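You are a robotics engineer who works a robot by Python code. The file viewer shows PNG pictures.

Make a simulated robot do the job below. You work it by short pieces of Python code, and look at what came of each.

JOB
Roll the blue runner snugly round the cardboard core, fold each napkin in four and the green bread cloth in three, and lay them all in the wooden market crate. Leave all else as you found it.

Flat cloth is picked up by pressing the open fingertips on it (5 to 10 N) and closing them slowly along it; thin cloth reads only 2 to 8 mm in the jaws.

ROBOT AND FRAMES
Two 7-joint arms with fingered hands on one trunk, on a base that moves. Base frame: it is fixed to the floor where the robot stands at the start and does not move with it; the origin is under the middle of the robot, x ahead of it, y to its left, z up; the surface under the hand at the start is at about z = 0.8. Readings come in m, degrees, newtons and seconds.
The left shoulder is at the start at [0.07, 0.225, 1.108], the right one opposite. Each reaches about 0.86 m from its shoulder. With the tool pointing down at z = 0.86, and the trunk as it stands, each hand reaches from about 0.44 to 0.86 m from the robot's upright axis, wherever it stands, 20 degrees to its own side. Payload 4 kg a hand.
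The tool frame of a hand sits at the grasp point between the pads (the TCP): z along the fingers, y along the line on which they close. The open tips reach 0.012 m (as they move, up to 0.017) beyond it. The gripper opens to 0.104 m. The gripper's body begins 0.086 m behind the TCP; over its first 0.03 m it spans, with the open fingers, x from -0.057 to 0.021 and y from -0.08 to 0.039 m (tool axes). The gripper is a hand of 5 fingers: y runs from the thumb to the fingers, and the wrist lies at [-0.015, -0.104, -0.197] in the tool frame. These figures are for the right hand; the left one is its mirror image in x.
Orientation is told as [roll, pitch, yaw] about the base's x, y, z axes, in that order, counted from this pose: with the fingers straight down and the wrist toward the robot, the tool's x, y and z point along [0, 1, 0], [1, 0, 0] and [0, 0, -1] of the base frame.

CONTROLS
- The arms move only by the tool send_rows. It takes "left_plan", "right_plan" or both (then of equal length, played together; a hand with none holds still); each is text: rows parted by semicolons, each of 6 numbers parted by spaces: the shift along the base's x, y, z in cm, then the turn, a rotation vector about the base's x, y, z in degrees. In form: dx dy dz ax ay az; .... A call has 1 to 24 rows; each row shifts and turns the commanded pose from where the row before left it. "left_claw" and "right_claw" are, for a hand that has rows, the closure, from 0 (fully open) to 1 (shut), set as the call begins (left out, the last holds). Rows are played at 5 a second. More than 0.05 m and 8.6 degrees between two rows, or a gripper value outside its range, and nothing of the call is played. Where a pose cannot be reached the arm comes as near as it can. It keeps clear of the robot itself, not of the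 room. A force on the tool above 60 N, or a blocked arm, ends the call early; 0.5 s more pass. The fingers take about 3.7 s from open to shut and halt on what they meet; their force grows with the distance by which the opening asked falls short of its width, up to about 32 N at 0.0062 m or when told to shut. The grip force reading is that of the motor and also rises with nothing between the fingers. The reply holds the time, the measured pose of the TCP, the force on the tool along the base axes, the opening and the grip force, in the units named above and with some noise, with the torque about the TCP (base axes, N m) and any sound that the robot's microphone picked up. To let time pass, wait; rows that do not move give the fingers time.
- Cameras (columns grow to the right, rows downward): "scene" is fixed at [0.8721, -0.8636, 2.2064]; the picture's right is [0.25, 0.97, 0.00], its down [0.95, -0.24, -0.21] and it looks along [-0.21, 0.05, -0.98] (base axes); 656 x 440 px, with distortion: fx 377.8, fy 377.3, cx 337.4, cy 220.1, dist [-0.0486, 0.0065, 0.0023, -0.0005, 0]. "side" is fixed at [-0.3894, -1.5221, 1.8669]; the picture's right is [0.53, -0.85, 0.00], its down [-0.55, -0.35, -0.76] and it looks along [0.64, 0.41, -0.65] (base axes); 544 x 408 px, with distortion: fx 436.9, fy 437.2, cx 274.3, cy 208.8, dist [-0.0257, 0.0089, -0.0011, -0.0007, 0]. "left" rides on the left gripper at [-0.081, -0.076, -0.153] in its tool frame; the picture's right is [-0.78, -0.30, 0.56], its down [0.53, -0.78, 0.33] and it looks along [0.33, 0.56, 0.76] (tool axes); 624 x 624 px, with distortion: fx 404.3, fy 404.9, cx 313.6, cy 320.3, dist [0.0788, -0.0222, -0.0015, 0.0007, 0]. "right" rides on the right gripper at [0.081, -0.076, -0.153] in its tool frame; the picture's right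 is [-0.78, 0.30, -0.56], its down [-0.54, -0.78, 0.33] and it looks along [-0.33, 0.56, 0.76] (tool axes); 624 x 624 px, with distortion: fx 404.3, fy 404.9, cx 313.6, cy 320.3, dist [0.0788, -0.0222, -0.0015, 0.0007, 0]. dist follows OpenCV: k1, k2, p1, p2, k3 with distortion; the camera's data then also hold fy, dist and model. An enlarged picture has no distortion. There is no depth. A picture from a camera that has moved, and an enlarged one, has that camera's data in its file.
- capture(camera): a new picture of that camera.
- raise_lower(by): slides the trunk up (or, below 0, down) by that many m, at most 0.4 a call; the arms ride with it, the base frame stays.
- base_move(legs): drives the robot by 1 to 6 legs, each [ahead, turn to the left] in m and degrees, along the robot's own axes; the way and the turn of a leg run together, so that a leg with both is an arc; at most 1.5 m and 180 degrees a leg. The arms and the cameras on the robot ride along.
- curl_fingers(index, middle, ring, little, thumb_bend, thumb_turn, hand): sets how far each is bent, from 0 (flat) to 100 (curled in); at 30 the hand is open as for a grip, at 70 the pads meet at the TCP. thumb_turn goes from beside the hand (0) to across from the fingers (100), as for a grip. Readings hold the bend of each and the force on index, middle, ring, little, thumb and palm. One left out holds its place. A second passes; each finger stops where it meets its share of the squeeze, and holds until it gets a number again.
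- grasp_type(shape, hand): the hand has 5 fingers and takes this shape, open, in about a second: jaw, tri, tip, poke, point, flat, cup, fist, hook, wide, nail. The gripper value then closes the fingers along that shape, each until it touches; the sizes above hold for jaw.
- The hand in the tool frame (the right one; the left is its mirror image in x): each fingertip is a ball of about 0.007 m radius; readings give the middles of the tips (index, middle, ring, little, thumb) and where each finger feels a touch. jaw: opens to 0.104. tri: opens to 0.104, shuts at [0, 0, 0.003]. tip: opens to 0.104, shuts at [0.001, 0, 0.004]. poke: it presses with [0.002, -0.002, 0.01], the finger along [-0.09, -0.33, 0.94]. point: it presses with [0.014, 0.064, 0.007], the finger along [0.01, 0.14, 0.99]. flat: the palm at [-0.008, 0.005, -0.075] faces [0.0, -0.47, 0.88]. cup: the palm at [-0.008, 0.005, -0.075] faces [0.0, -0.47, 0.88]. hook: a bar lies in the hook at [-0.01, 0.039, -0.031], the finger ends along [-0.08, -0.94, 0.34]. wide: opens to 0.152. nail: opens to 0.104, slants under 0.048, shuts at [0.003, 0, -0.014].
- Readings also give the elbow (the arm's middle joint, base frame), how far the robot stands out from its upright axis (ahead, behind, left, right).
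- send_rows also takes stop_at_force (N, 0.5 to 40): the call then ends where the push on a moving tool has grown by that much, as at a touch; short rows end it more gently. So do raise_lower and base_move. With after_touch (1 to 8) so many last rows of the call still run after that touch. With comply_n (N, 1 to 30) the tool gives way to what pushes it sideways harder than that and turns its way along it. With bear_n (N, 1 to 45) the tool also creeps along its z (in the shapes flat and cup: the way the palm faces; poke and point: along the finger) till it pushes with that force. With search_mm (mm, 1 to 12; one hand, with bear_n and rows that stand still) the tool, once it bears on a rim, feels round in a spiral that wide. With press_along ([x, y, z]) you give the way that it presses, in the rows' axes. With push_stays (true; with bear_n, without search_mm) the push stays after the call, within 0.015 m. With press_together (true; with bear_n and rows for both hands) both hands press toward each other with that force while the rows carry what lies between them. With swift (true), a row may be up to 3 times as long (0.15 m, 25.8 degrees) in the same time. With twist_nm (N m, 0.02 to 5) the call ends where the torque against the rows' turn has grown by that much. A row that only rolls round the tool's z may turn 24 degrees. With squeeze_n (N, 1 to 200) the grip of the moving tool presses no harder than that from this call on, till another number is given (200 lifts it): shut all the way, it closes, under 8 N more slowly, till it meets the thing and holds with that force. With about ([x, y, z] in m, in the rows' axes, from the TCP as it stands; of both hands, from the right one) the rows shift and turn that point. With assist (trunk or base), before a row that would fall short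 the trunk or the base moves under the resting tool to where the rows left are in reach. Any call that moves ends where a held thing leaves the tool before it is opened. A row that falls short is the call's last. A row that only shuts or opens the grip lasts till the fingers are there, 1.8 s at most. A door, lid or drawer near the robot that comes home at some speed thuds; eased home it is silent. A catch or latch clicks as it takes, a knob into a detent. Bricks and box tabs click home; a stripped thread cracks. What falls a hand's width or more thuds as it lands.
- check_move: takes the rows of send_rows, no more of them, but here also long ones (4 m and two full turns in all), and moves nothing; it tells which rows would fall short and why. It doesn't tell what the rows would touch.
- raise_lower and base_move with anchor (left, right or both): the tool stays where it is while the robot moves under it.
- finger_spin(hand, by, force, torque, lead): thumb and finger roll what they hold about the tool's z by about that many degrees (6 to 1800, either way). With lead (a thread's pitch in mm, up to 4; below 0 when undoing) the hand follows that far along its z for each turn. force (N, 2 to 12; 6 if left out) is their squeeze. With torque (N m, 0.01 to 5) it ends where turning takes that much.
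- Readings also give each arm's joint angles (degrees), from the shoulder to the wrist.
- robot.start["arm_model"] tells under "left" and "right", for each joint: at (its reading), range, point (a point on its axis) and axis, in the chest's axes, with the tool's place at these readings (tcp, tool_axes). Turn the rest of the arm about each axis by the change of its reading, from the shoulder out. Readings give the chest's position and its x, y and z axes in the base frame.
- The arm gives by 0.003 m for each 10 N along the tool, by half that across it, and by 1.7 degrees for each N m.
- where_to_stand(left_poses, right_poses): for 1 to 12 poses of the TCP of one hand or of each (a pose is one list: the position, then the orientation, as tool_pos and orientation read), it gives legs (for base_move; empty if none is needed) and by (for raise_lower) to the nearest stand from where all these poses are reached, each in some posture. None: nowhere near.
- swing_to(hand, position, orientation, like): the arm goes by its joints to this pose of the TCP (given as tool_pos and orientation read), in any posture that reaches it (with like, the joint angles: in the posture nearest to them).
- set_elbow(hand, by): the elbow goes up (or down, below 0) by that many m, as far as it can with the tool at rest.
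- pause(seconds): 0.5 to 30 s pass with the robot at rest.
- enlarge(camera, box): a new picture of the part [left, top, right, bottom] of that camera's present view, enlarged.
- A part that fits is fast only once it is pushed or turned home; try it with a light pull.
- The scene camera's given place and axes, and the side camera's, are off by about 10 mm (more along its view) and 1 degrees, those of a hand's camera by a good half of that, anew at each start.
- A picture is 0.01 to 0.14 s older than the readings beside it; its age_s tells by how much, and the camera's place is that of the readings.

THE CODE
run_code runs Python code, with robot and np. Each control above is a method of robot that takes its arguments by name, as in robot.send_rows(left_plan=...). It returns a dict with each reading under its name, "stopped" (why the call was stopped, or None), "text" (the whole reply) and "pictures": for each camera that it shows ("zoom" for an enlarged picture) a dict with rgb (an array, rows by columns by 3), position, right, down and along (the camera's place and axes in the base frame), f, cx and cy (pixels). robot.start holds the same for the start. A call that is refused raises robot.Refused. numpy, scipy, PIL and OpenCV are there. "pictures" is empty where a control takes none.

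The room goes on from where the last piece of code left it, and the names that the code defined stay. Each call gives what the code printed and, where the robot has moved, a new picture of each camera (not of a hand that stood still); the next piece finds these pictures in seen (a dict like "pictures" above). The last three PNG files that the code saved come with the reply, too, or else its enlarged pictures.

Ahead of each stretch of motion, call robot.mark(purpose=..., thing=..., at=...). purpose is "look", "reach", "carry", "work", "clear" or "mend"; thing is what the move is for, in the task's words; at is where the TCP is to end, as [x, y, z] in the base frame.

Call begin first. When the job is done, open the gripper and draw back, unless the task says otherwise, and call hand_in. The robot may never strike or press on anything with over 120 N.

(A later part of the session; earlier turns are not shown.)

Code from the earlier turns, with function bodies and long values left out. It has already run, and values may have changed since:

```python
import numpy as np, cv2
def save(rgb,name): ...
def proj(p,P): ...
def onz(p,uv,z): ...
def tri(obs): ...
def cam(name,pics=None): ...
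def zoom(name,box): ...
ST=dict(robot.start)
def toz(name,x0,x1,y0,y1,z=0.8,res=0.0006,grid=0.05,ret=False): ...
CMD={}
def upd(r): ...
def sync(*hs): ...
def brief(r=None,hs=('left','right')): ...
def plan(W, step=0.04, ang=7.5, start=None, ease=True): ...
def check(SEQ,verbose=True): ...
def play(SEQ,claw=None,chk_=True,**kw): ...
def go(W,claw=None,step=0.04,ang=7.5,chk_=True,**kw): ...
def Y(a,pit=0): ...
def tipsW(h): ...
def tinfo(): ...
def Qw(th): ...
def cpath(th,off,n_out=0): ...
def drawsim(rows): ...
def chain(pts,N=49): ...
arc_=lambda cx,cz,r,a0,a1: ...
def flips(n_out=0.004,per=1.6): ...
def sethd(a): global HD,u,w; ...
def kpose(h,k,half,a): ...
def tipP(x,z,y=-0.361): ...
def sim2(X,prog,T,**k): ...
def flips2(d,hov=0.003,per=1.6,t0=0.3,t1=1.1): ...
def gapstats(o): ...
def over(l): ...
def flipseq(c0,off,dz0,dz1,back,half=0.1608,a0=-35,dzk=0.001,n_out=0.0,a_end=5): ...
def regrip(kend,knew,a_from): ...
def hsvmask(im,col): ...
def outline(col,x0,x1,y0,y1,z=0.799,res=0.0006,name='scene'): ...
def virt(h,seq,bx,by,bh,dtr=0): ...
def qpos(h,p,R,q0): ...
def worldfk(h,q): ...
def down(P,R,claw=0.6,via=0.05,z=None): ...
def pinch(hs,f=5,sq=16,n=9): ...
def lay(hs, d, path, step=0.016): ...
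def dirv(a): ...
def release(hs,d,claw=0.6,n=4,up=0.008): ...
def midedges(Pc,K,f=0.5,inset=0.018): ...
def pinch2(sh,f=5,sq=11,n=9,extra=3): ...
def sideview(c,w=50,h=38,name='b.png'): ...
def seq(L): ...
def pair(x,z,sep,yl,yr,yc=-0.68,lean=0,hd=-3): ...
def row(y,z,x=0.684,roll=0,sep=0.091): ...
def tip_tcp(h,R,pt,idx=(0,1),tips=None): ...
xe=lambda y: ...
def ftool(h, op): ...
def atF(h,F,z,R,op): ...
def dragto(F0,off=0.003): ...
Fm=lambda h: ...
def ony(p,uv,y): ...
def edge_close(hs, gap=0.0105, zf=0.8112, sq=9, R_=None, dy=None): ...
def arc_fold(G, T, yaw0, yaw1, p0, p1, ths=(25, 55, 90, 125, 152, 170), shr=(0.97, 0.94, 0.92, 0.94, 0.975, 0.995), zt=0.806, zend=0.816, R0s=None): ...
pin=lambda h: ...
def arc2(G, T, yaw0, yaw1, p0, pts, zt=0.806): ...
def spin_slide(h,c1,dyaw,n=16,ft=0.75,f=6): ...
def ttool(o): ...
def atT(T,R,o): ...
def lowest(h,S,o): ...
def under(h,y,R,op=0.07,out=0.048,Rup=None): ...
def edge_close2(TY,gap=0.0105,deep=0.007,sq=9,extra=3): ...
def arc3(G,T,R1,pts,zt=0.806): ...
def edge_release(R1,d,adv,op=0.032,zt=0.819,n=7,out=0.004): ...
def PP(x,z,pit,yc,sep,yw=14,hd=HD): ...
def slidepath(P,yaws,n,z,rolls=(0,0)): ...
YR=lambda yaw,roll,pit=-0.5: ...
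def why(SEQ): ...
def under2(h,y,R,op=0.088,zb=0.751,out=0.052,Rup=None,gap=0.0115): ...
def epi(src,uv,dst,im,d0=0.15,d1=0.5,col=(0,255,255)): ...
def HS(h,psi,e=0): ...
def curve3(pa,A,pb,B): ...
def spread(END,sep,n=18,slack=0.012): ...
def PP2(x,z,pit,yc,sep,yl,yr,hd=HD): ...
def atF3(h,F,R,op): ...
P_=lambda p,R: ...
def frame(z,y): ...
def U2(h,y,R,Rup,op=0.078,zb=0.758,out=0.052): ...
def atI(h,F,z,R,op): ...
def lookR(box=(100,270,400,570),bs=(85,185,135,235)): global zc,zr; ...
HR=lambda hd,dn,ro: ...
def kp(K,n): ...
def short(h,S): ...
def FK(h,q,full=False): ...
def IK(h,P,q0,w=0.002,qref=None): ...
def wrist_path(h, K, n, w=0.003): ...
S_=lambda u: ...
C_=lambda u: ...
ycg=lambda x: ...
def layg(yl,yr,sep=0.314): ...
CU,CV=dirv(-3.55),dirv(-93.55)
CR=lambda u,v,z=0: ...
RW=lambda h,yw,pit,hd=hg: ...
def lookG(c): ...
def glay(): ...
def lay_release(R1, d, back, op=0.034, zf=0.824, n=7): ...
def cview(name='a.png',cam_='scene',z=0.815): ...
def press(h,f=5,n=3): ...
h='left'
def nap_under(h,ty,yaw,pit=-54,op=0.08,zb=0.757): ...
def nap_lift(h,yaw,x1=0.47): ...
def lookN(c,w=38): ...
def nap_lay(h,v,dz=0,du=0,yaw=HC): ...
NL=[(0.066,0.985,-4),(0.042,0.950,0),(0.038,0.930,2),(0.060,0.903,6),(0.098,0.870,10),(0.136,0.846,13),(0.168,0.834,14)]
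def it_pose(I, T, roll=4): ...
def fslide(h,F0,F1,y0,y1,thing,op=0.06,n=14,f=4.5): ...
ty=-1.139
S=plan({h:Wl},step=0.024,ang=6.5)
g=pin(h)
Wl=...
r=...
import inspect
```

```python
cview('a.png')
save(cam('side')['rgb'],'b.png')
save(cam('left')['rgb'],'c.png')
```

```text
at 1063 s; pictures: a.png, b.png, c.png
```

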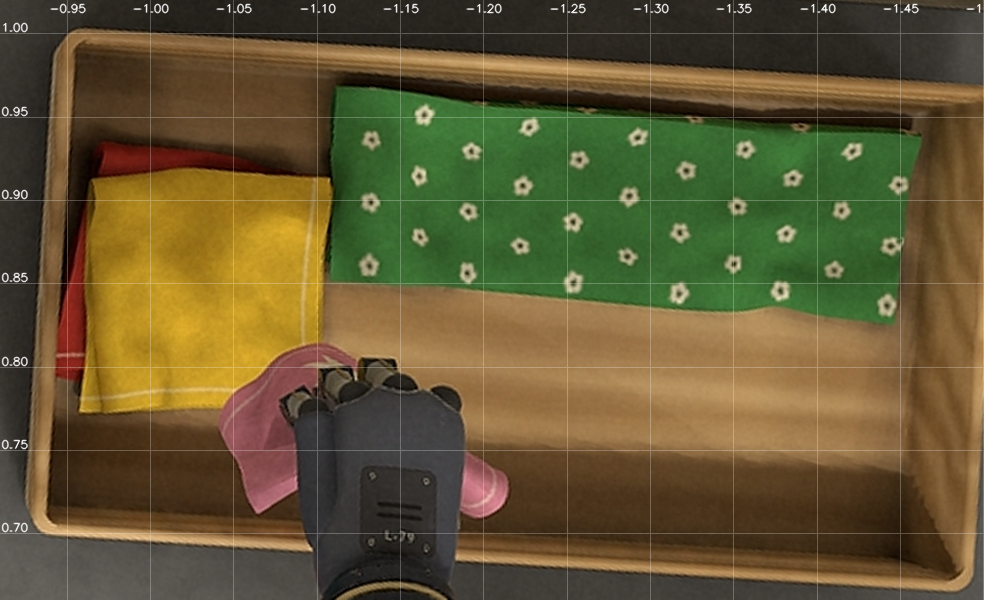

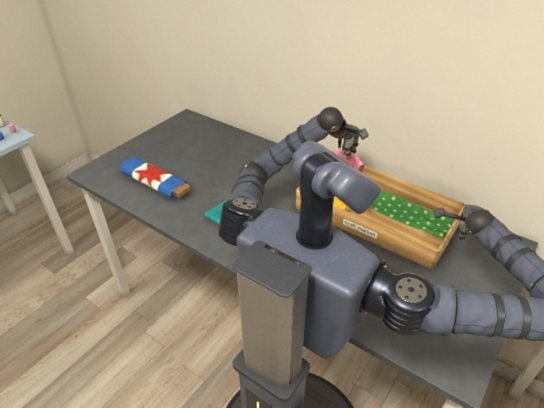

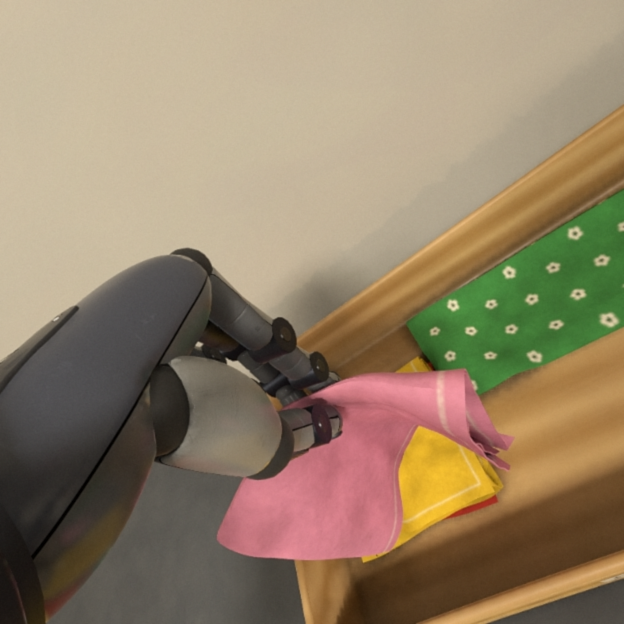

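```python
h='left'
NL=[(0.06,1.0,-4),(0.036,0.965,0),(0.034,0.947,2),(0.058,0.918,6),(0.10,0.882,10),(0.142,0.855,13),(0.176,0.842,14)]
Wp=nap_lay(h,0.09,yaw=-4)
robot.mark(purpose='carry',thing='pink napkin',at=Wp[-1][0].tolist())
print(check(plan({h:Wp},step=0.018,ang=4)))
r=go({h:Wp[:3]},step=0.02,ang=4);brief(r,[h])
cview('a.png')
```

```text
True
l pos [0.7493, -1.0271, 0.9514] ori [-0.2, 2.1, -4.1] F [1.5, -0.5, -0.4] open 0.0 grip 10.0 ff [0.0, 0.1, 0.0, 0.1, 0.1, 0.0]
   left joints allow a turn about the tool's z of : [190.0, -150.0]
at 1066 s; pictures: scene, left, side, a.png
```

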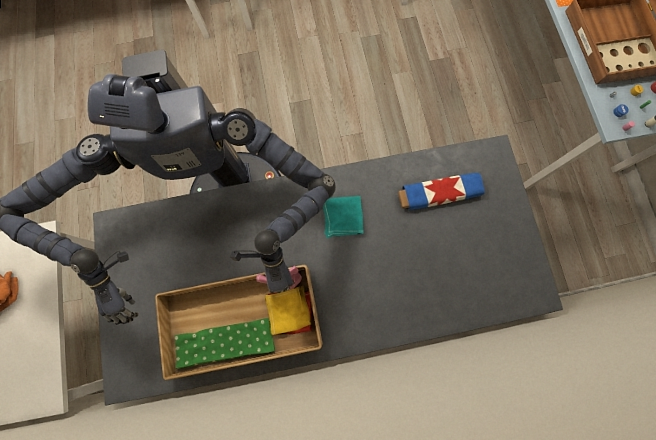

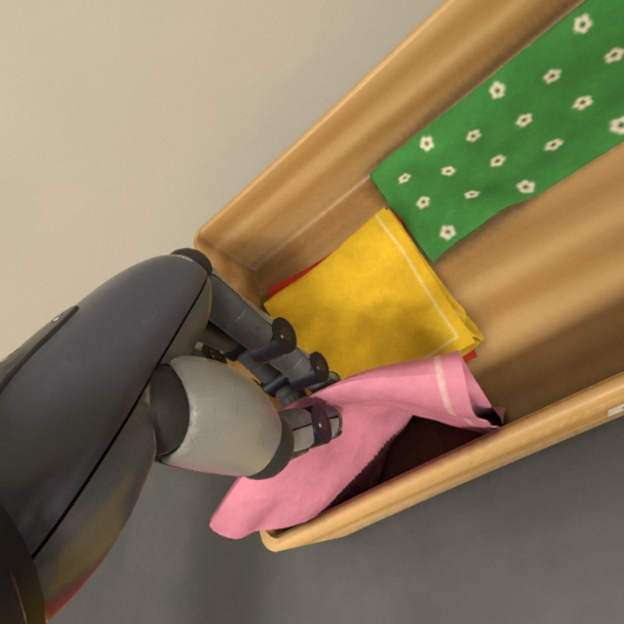

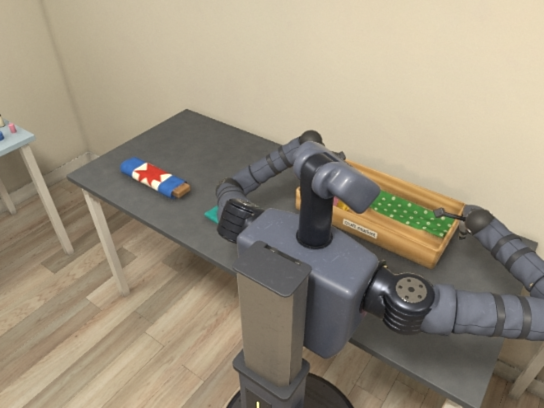

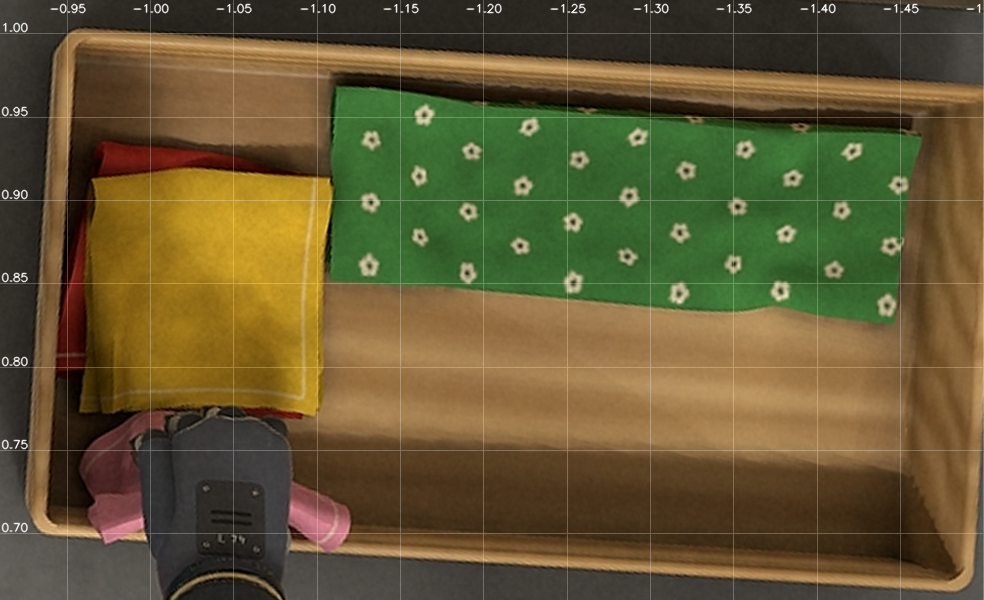

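```python
r=go({h:Wp[3:]},step=0.016,ang=4);brief(r,[h])
cview('a.png')
```

```text
l pos [0.892, -1.0368, 0.8464] ori [-0.1, 13.9, -4.2] F [1.6, 0.1, 0.4] open 0.0 grip 10.0 ff [0.0, 0.1, 0.0, 0.0, 0.0, 0.0]
   left joints allow a turn about the tool's z of : [50.0, -70.0]
at 1069 s; pictures: scene, left, side, a.png
```

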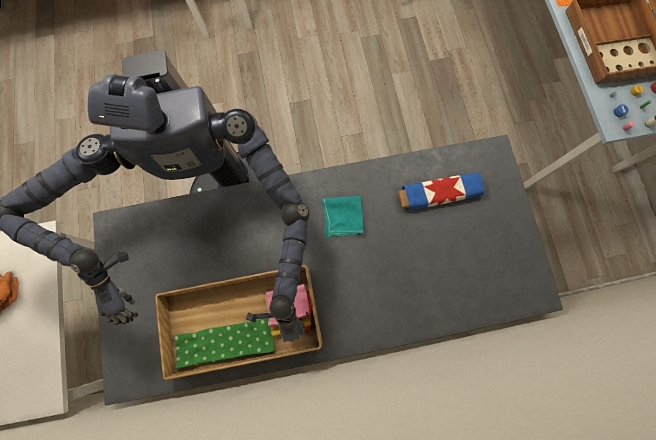

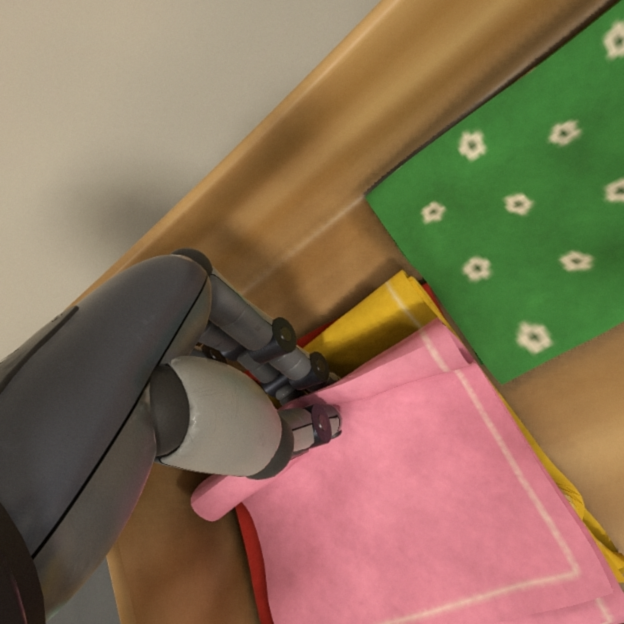

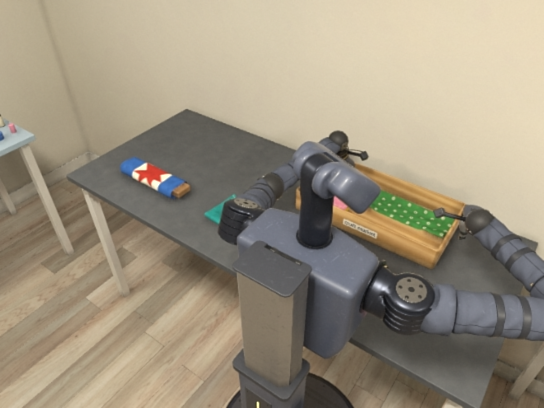

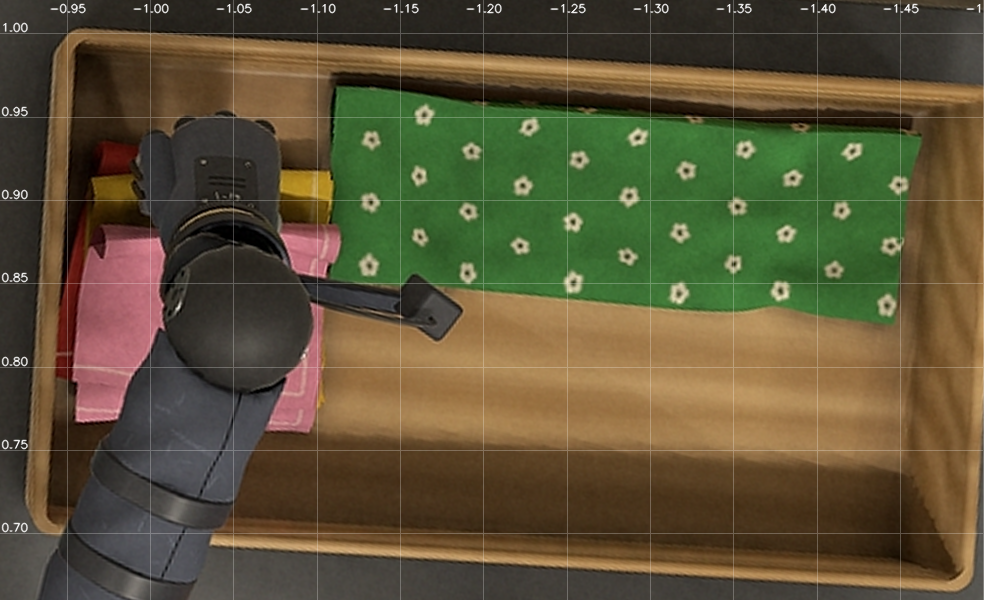

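```python
robot.mark(purpose='clear',thing='pink napkin',at=CR(0.22,0.09,0.85).tolist())
r=edge_release({h:Y(-3,1)},CU,{h:0.030},op=0.024,zt=0.839,n=7,out=0);brief(r,[h]);print(tipsW(h).round(3))
cview('a.png')
```

```text
l pos [0.9328, -1.0383, 0.8432] ori [0.2, 1.1, -3.0] F [-2.5, -0.1, 0.4] open 0.0248 grip 0.1 ff [0.1, 2.5, 0.0, 0.1, 0.1, 0.0]
   left_touch : [None, [0.0114, 0.0539, -0.0318], None, None, None]
   left joints allow a turn about the tool's z of : [50.0, -70.0]
[[ 0.951 -1.045  0.838]
 [ 0.952 -1.028  0.839]
 [ 0.955 -1.013  0.843]
 [ 0.957 -0.998  0.855]
 [ 0.913 -1.038  0.84 ]]
at 1071 s; pictures: scene, left, side, a.png
```

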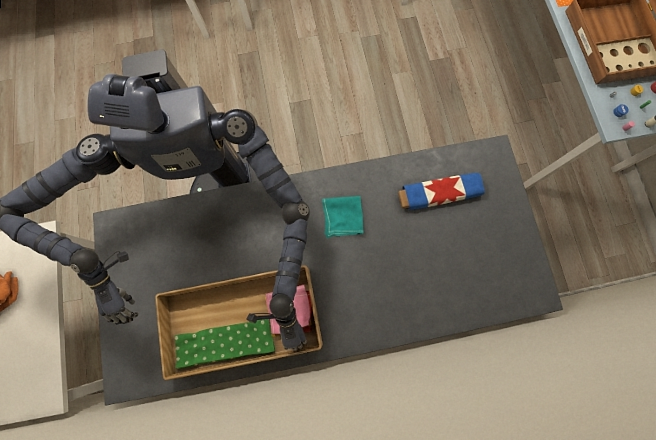

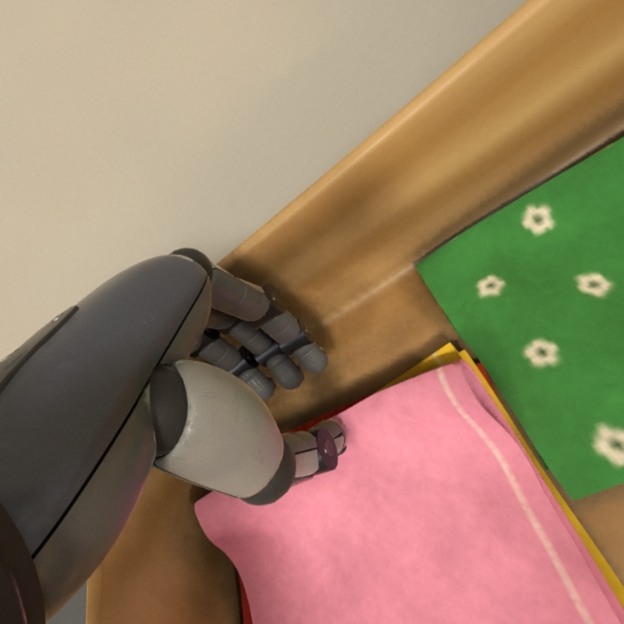

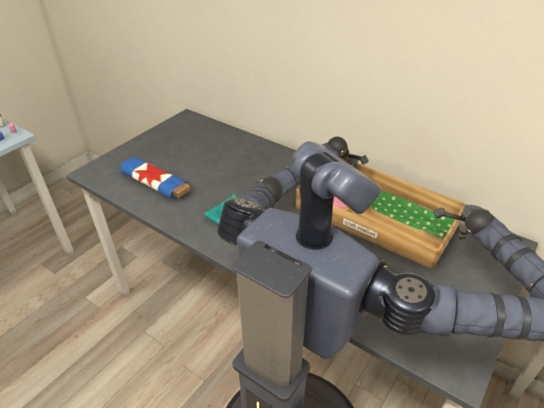

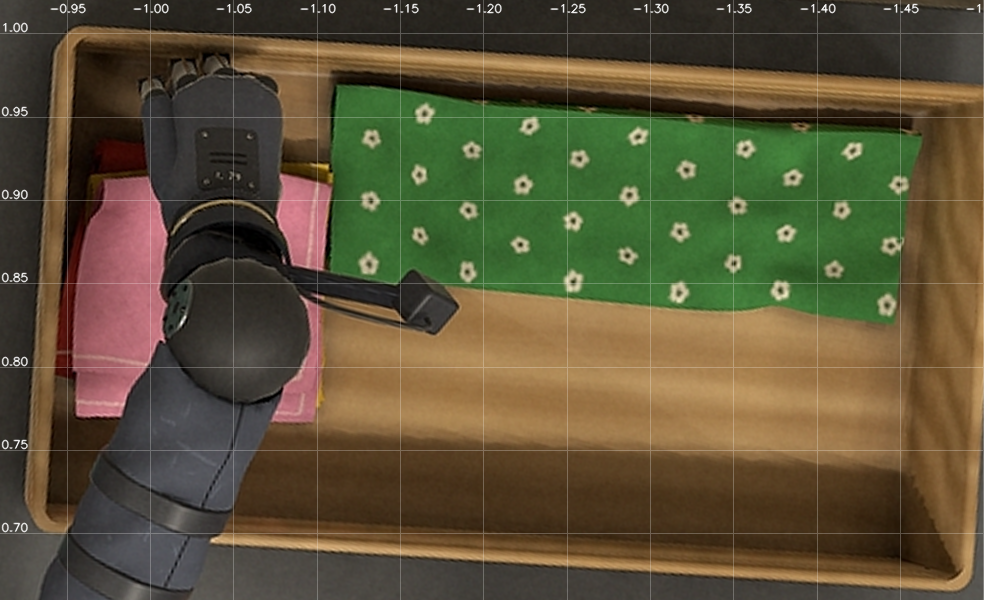

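```python
p,R=CMD[h]
Wq=[(p+[-0.003,0,0.03],R),(p+[-0.03,0.0,0.085],Y(-3,-5)),(np.array([0.80,-0.96,0.97]),Y(-3,-8)),(np.array([0.74,-0.86,0.97]),Y(-5,-8))]
robot.mark(purpose='clear',thing='pink napkin',at=Wq[-1][0].tolist())
r=go({h:Wq[:2]},step=0.025,ang=6);brief(r,[h])
cview('a.png');save(cam('left')['rgb'],'b.png')
```

```text
l pos [0.9026, -1.038, 0.9279] ori [0.2, -5.1, -3.0] F [0.4, -1.3, -0.8] open 0.0248 grip 0.0 ff [0.1, 0.0, 0.0, 0.0, 0.0, 0.0]
   left joints allow a turn about the tool's z of : [80.0, -100.0]
at 1072 s; pictures: scene, left, side, a.png, b.png
```

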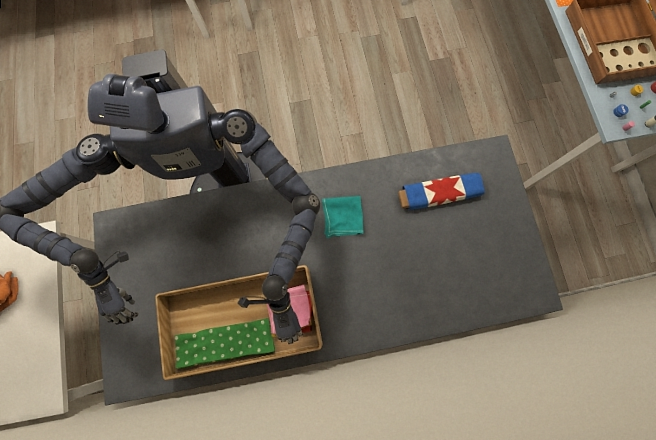

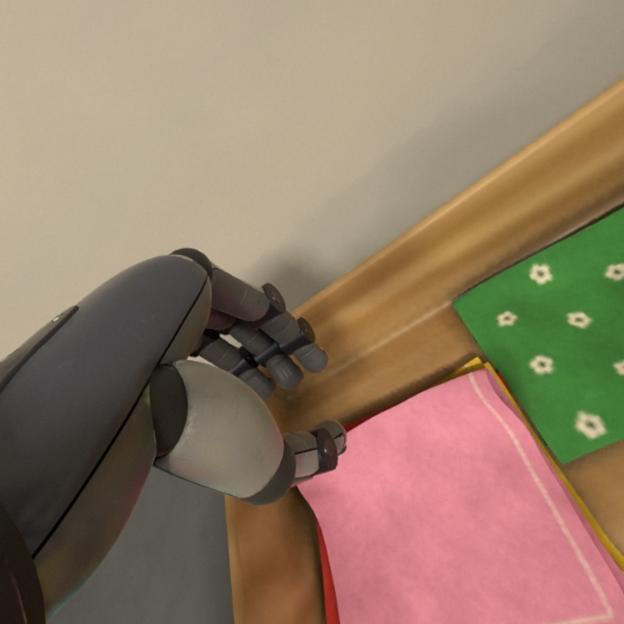

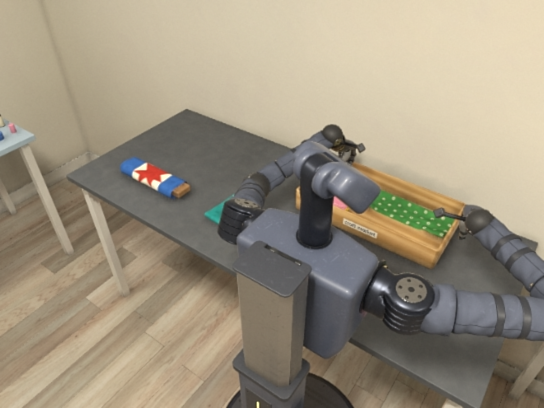

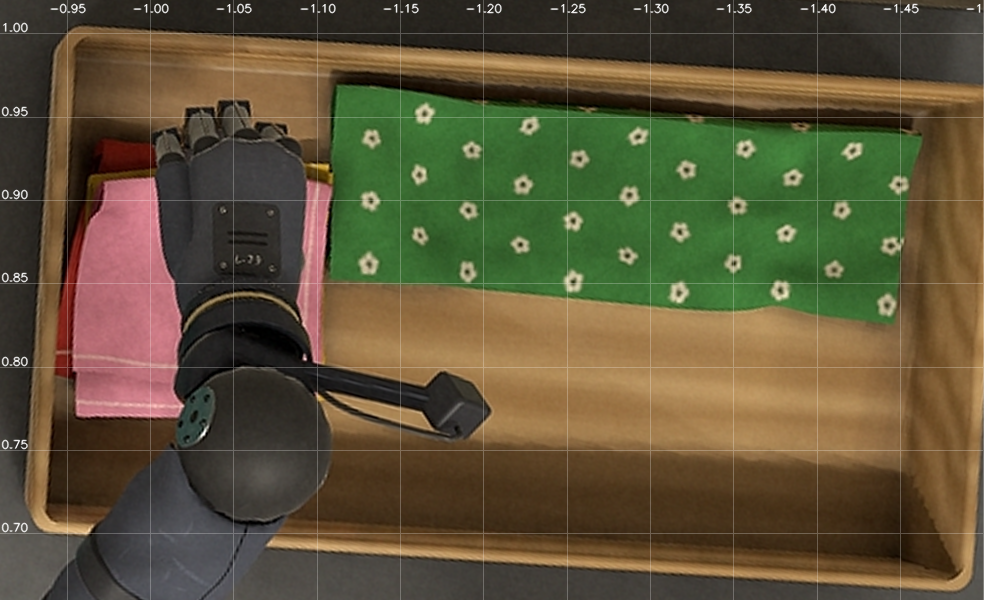

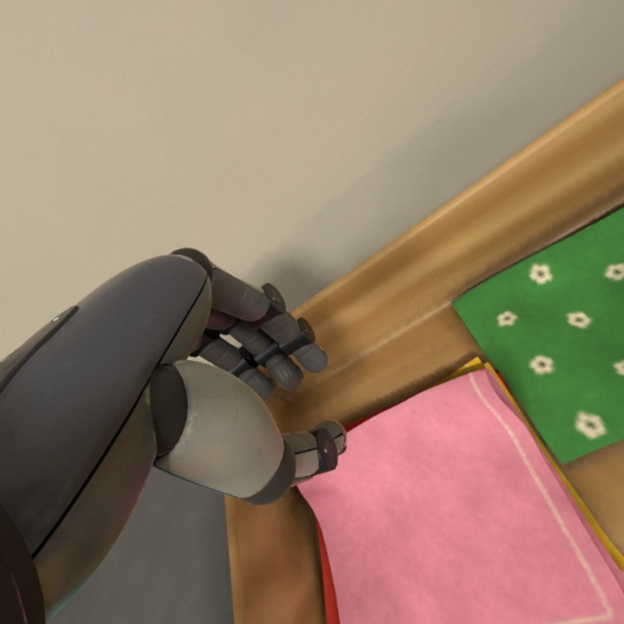

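```python
Ra=Y(-3,14);op=0.0248
F0=np.array([0.817,-1.018])
S=[atF(h,F0+[0.02,0],0.87,Y(-3,9),op),atF(h,F0,0.836,Ra,op),atF(h,F0+[-0.028,0.002],0.834,Ra,op)]
print([s[0].round(3) for s in S]);print(check(plan({h:S},step=0.02)))
p=cam('scene');uv=proj(p,[[0.84,-1.02,0.83]])[0];w=36
save(zoom('scene',[uv[0]-w,uv[1]-w,uv[0]+w,uv[1]+w])['rgb'],'a.png')
```

```text
[array([ 0.818, -1.02 ,  0.877]), array([ 0.799, -1.02 ,  0.845]), array([ 0.771, -1.018,  0.843])]
True
at 1072 s; pictures: scene, side, a.png
```

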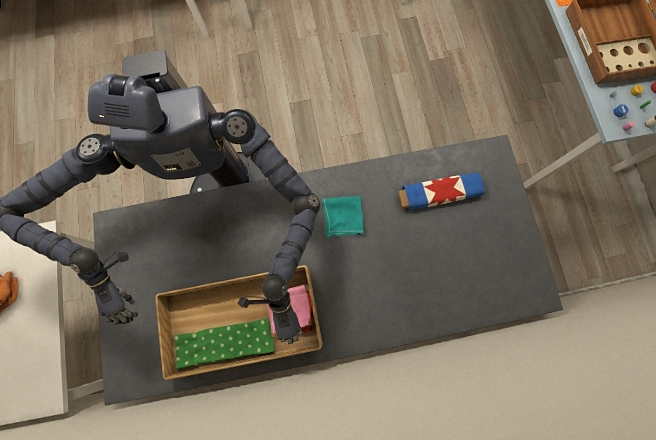

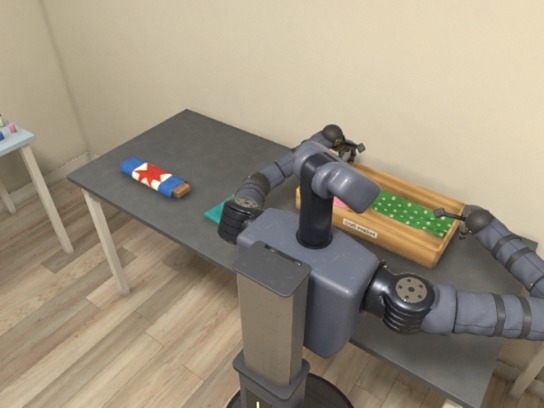

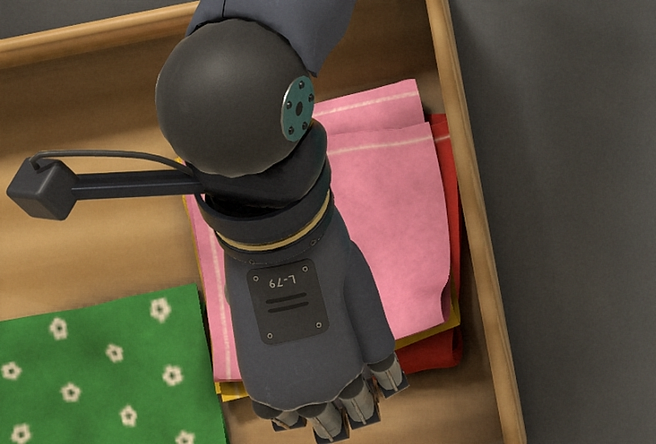

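```python
robot.mark(purpose='mend',thing='pink napkin',at=S[1][0].tolist())
r=go({h:S[:2]},step=0.022,ang=6);brief(r,[h]);print(tipsW(h).round(3))
p=cam('scene');uv=proj(p,[[0.84,-1.02,0.83]])[0];w=36
save(zoom('scene',[uv[0]-w,uv[1]-w,uv[0]+w,uv[1]+w])['rgb'],'a.png')
```

```text
l pos [0.8002, -1.0194, 0.845] ori [0.1, 14.1, -2.8] F [1.3, 0.8, 0.2] open 0.0248 grip 0.1 ff [0.0, 0.0, 0.0, 0.0, 0.0, 0.0]
   left joints allow a turn about the tool's z of : [100.0, -120.0]
[[ 0.817 -1.026  0.836]
 [ 0.818 -1.009  0.837]
 [ 0.822 -0.994  0.84 ]
 [ 0.826 -0.979  0.851]
 [ 0.78  -1.019  0.847]]
at 1074 s; pictures: scene, left, side, a.png
```

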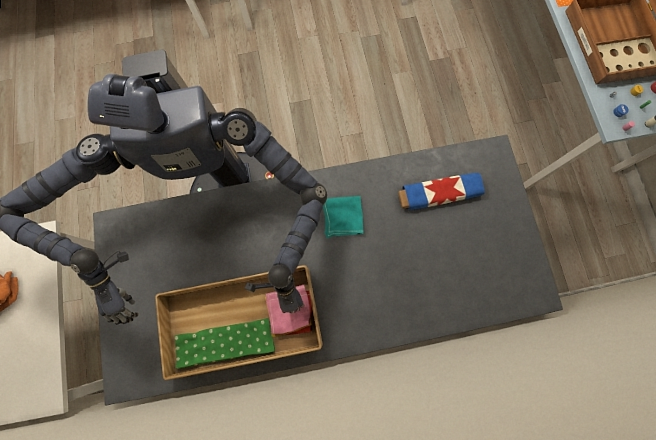

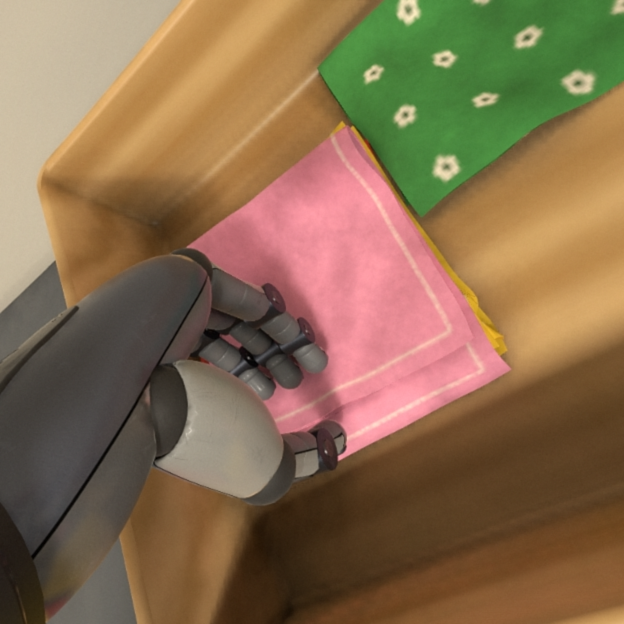

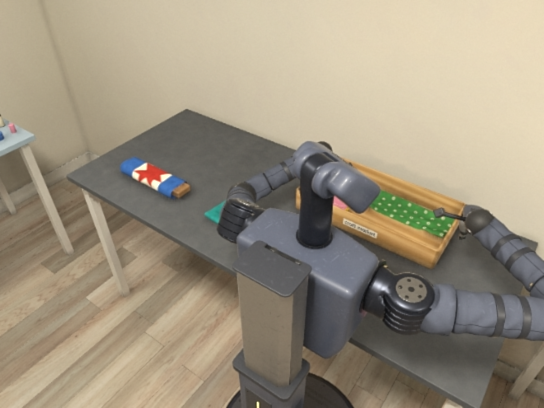

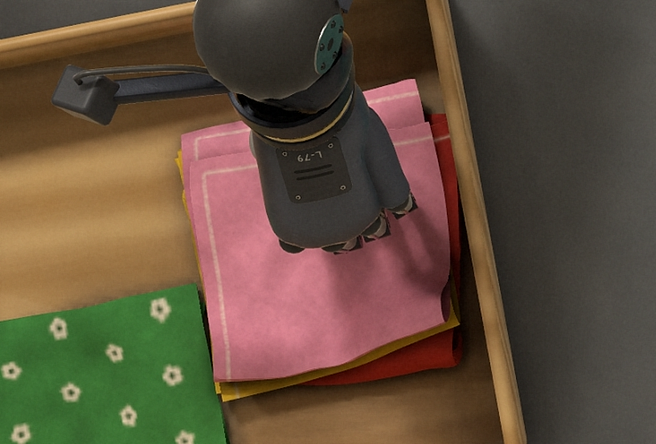

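```python
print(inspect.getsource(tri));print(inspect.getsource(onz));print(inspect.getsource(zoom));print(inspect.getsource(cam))
pz=zoom('scene',[uv[0]-w,uv[1]-w,uv[0]+w,uv[1]+w]);pl=cam('left')
for a,b in [((204,172),(450,330)),((191,139),(483,370)),((182,133),(511,368)),((226,380),(333,137))]:
    print(tri(pz,a,pl,b) if tri.__code__.co_argcount==4 else tri([pz,pl],[a,b]))
```

```text
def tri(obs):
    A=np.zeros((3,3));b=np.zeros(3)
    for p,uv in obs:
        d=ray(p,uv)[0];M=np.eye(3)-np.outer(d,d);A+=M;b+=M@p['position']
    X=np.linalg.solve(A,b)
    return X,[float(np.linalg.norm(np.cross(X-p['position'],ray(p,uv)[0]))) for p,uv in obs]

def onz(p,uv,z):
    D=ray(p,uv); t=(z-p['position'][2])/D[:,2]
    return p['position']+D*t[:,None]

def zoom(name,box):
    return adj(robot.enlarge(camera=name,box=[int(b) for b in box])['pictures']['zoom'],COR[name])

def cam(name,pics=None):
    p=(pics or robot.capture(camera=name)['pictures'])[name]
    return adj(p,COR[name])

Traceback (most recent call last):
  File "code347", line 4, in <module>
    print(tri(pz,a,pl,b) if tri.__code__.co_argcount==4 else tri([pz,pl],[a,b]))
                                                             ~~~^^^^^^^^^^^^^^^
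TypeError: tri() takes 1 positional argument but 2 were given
at 1074 s; pictures: 2423_zoom.png
```

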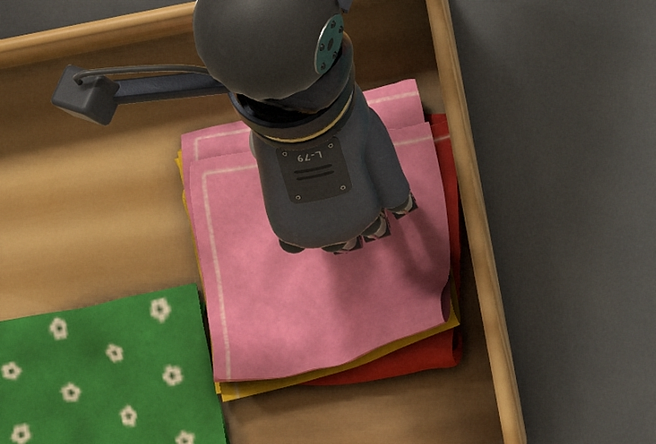

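```python
for a,b in [((204,172),(450,330)),((191,139),(483,370)),((182,133),(511,368)),((226,380),(333,137)),((198,285),(422,216))]:
    print(tri([(pz,[a]),(pl,[b])]))
```

```text
(array([ 0.7932, -1.0882,  0.8217]), [0.0007403631585819704, 0.0007403631585818221])
(array([ 0.7719, -1.0905,  0.8235]), [0.0003730134678518014, 0.00037301346785196984])
(array([ 0.7668, -1.0987,  0.8047]), [0.000964922026952903, 0.0009649220269527214])
(array([ 0.9103, -1.0982,  0.8329]), [0.0009653500581526117, 0.0009653500581527727])
(array([ 0.8547, -1.1086,  0.8057]), [0.0006750718181577166, 0.0006750718181575214])
at 1074 s; pictures: none, as the robot has not moved
```

```python
F0=np.array([0.815,-1.016])
r=play({h:[atF(h,F0+[0.001,0],0.831,Ra,op),atF(h,F0,0.8275,Ra,op),atF(h,F0,0.8268,Ra,op)]});brief(r,[h]);print(tipsW(h).round(4),ST['left_touch'] if 'left_touch' in ST else '')
save(cam('left')['rgb'][200:520,180:560],'a.png')
```

```text
l pos [0.798, -1.0174, 0.8361] ori [0.2, 14.1, -2.8] F [1.5, 0.1, -0.9] open 0.0248 grip 0.2 ff [0.0, 0.0, 0.0, 0.1, 0.0, 0.0]
   left joints allow a turn about the tool's z of : [100.0, -120.0]
[[ 0.8149 -1.0244  0.8272]
 [ 0.8157 -1.0071  0.8277]
 [ 0.8198 -0.9916  0.8311]
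 [ 0.8237 -0.9765  0.8424]
 [ 0.778  -1.0169  0.8377]] [None, [0.0114, 0.0539, -0.0318], None, None, None]
at 1075 s; pictures: scene, left, side, a.png
```

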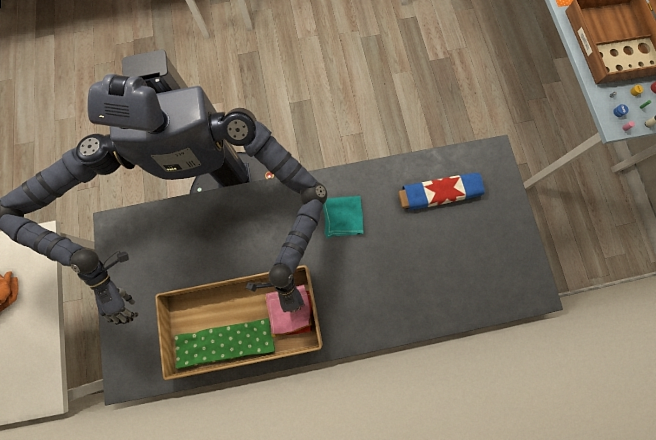

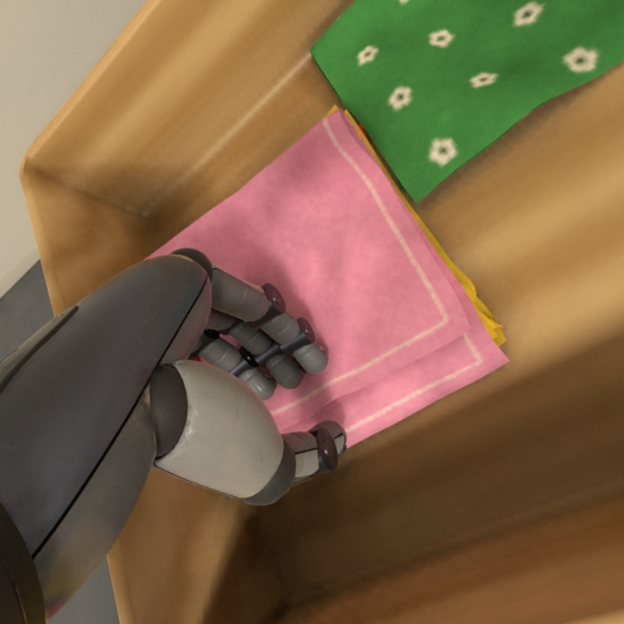

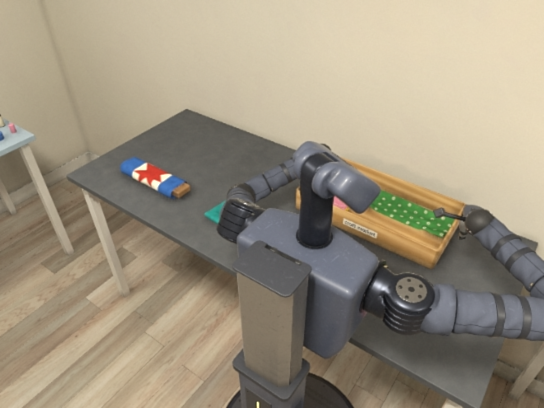

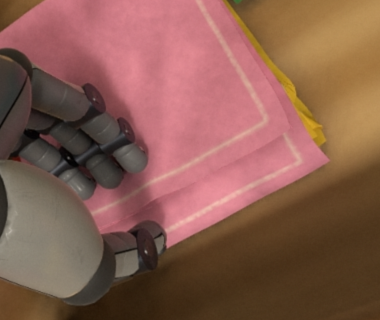

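```python
dd=-CU[:2]
r=play({h:[atF(h,F0+dd*0.002,0.8252,Ra,op),atF(h,F0+dd*0.006,0.8243,Ra,op),atF(h,F0+dd*0.010,0.8240,Ra,op),atF(h,F0+dd*0.013,0.8240,Ra,op)]});brief(r,[h]);print(tipsW(h).round(4))
pz=zoom('scene',[uv[0]-w,uv[1]-w,uv[0]+w,uv[1]+w]);save(pz['rgb'],'a.png')
```

```text
l pos [0.785, -1.017, 0.8333] ori [0.1, 14.0, -2.8] F [1.5, 0.1, 0.4] open 0.0248 grip 0.1 ff [0.0, 0.0, 0.1, 0.0, 0.0, 0.0]
   left joints allow a turn about the tool's z of : [110.0, -130.0]
[[ 0.8019 -1.024   0.8244]
 [ 0.8027 -1.0067  0.8249]
 [ 0.8068 -0.9912  0.8282]
 [ 0.8106 -0.9761  0.8395]
 [ 0.765  -1.0165  0.8349]]
at 1076 s; pictures: scene, left, side, a.png
```

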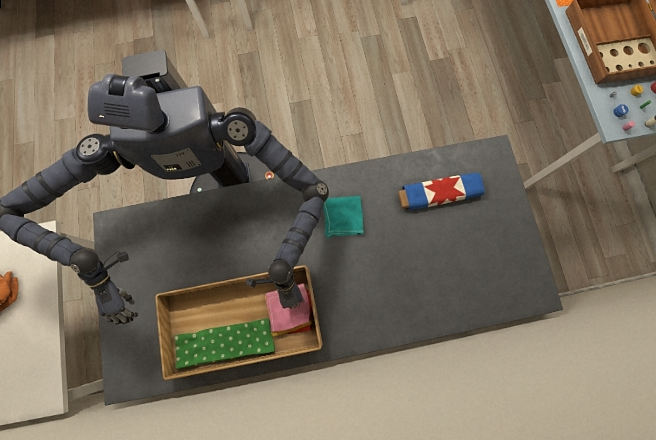

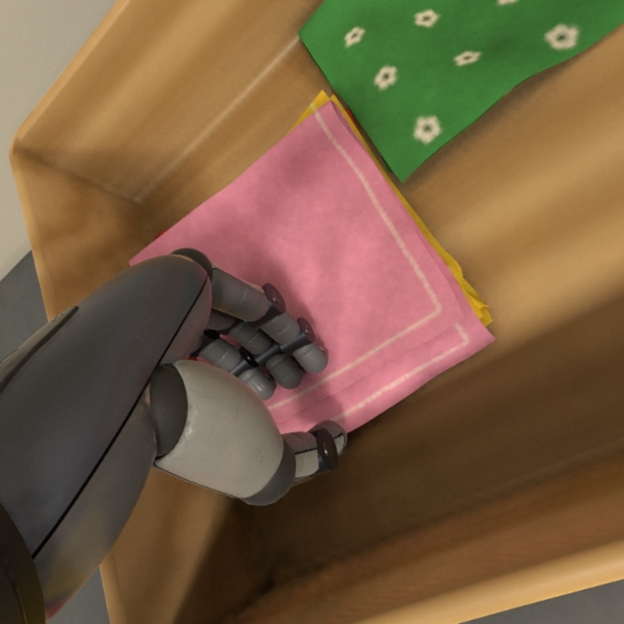

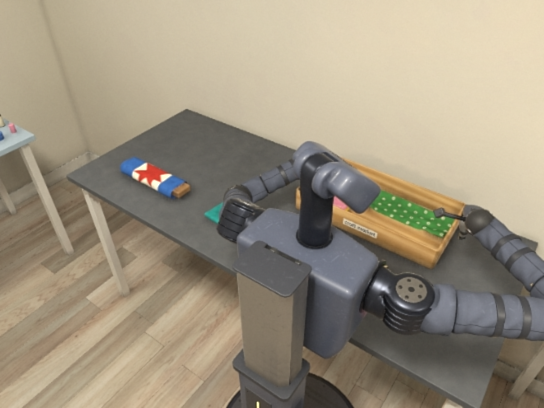

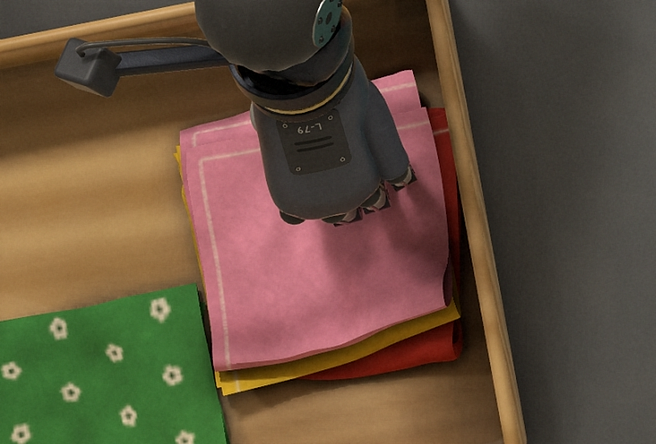

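```python
r=play({h:[atF(h,F0+dd*d_,z_,Ra,op) for d_,z_ in [(0.015,0.8250),(0.019,0.8253),(0.023,0.8253),(0.027,0.8253),(0.030,0.8253)]]});brief(r,[h]);print(tipsW(h).round(4))
pz=zoom('scene',[uv[0]-w,uv[1]-w,uv[0]+w,uv[1]+w]);save(pz['rgb'],'a.png')
```

```text
l pos [0.7683, -1.0159, 0.8346] ori [0.1, 14.1, -2.8] F [2.1, 1.3, -0.8] open 0.0248 grip 0.0 ff [0.1, 0.0, 0.1, 0.0, 0.0, 0.1]
   left joints allow a turn about the tool's z of : [120.0, -140.0]
[[ 0.7852 -1.0229  0.8257]
 [ 0.786  -1.0056  0.8262]
 [ 0.7901 -0.9901  0.8295]
 [ 0.794  -0.975   0.8408]
 [ 0.7483 -1.0154  0.8362]]
at 1077 s; pictures: scene, left, side, a.png
```

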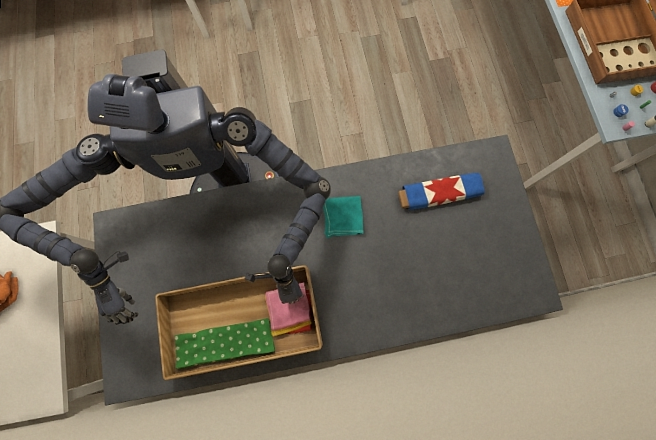

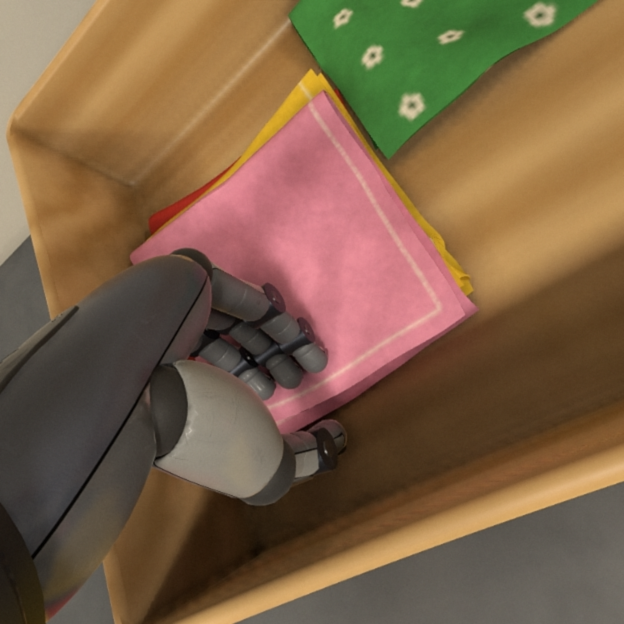

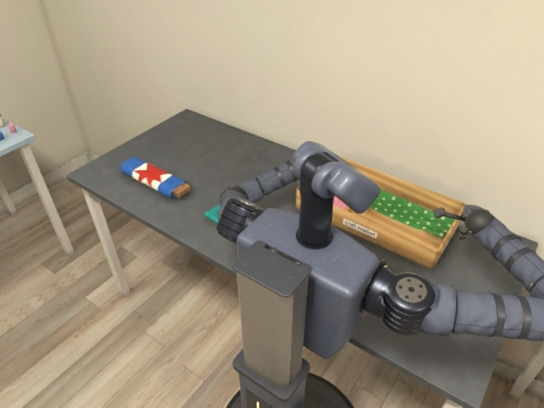

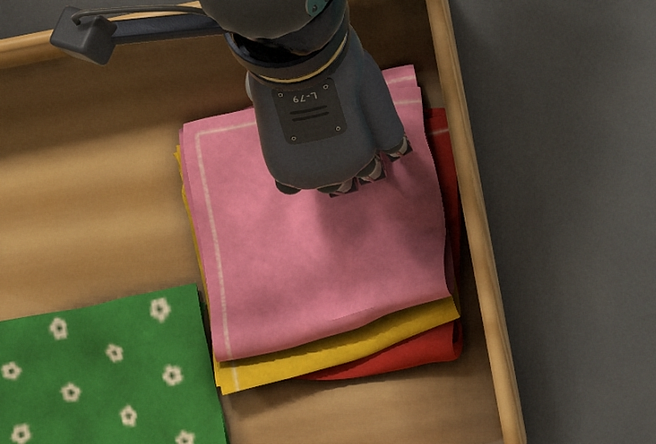

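```python
p,R=CMD[h]
robot.mark(purpose='clear',thing='pink napkin',at=[0.80,-0.93,0.94])
r=go({h:[(p+[0.002,0,0.02],R),(p+[0.014,0.004,0.07],Y(-3,9)),(np.array([0.80,-0.93,0.945]),Y(-6,5))]},claw=1-0.06/0.103,step=0.028,ang=6);brief(r,[h])
cview('a.png')
im=toz('scene',0.30,0.72,-1.12,-0.60,z=0.803,res=0.0006);save(im,'b.png')
```

```text
l pos [0.8012, -0.9297, 0.946] ori [-0.1, 5.1, -6.0] F [1.1, -0.5, -0.5] open 0.0591 grip 0.1 ff [0.0, 0.0, 0.1, 0.0, 0.0, 0.0]
   left joints allow a turn about the tool's z of : [100.0, -140.0]
at 1080 s; pictures: scene, left, side, a.png, b.png
```

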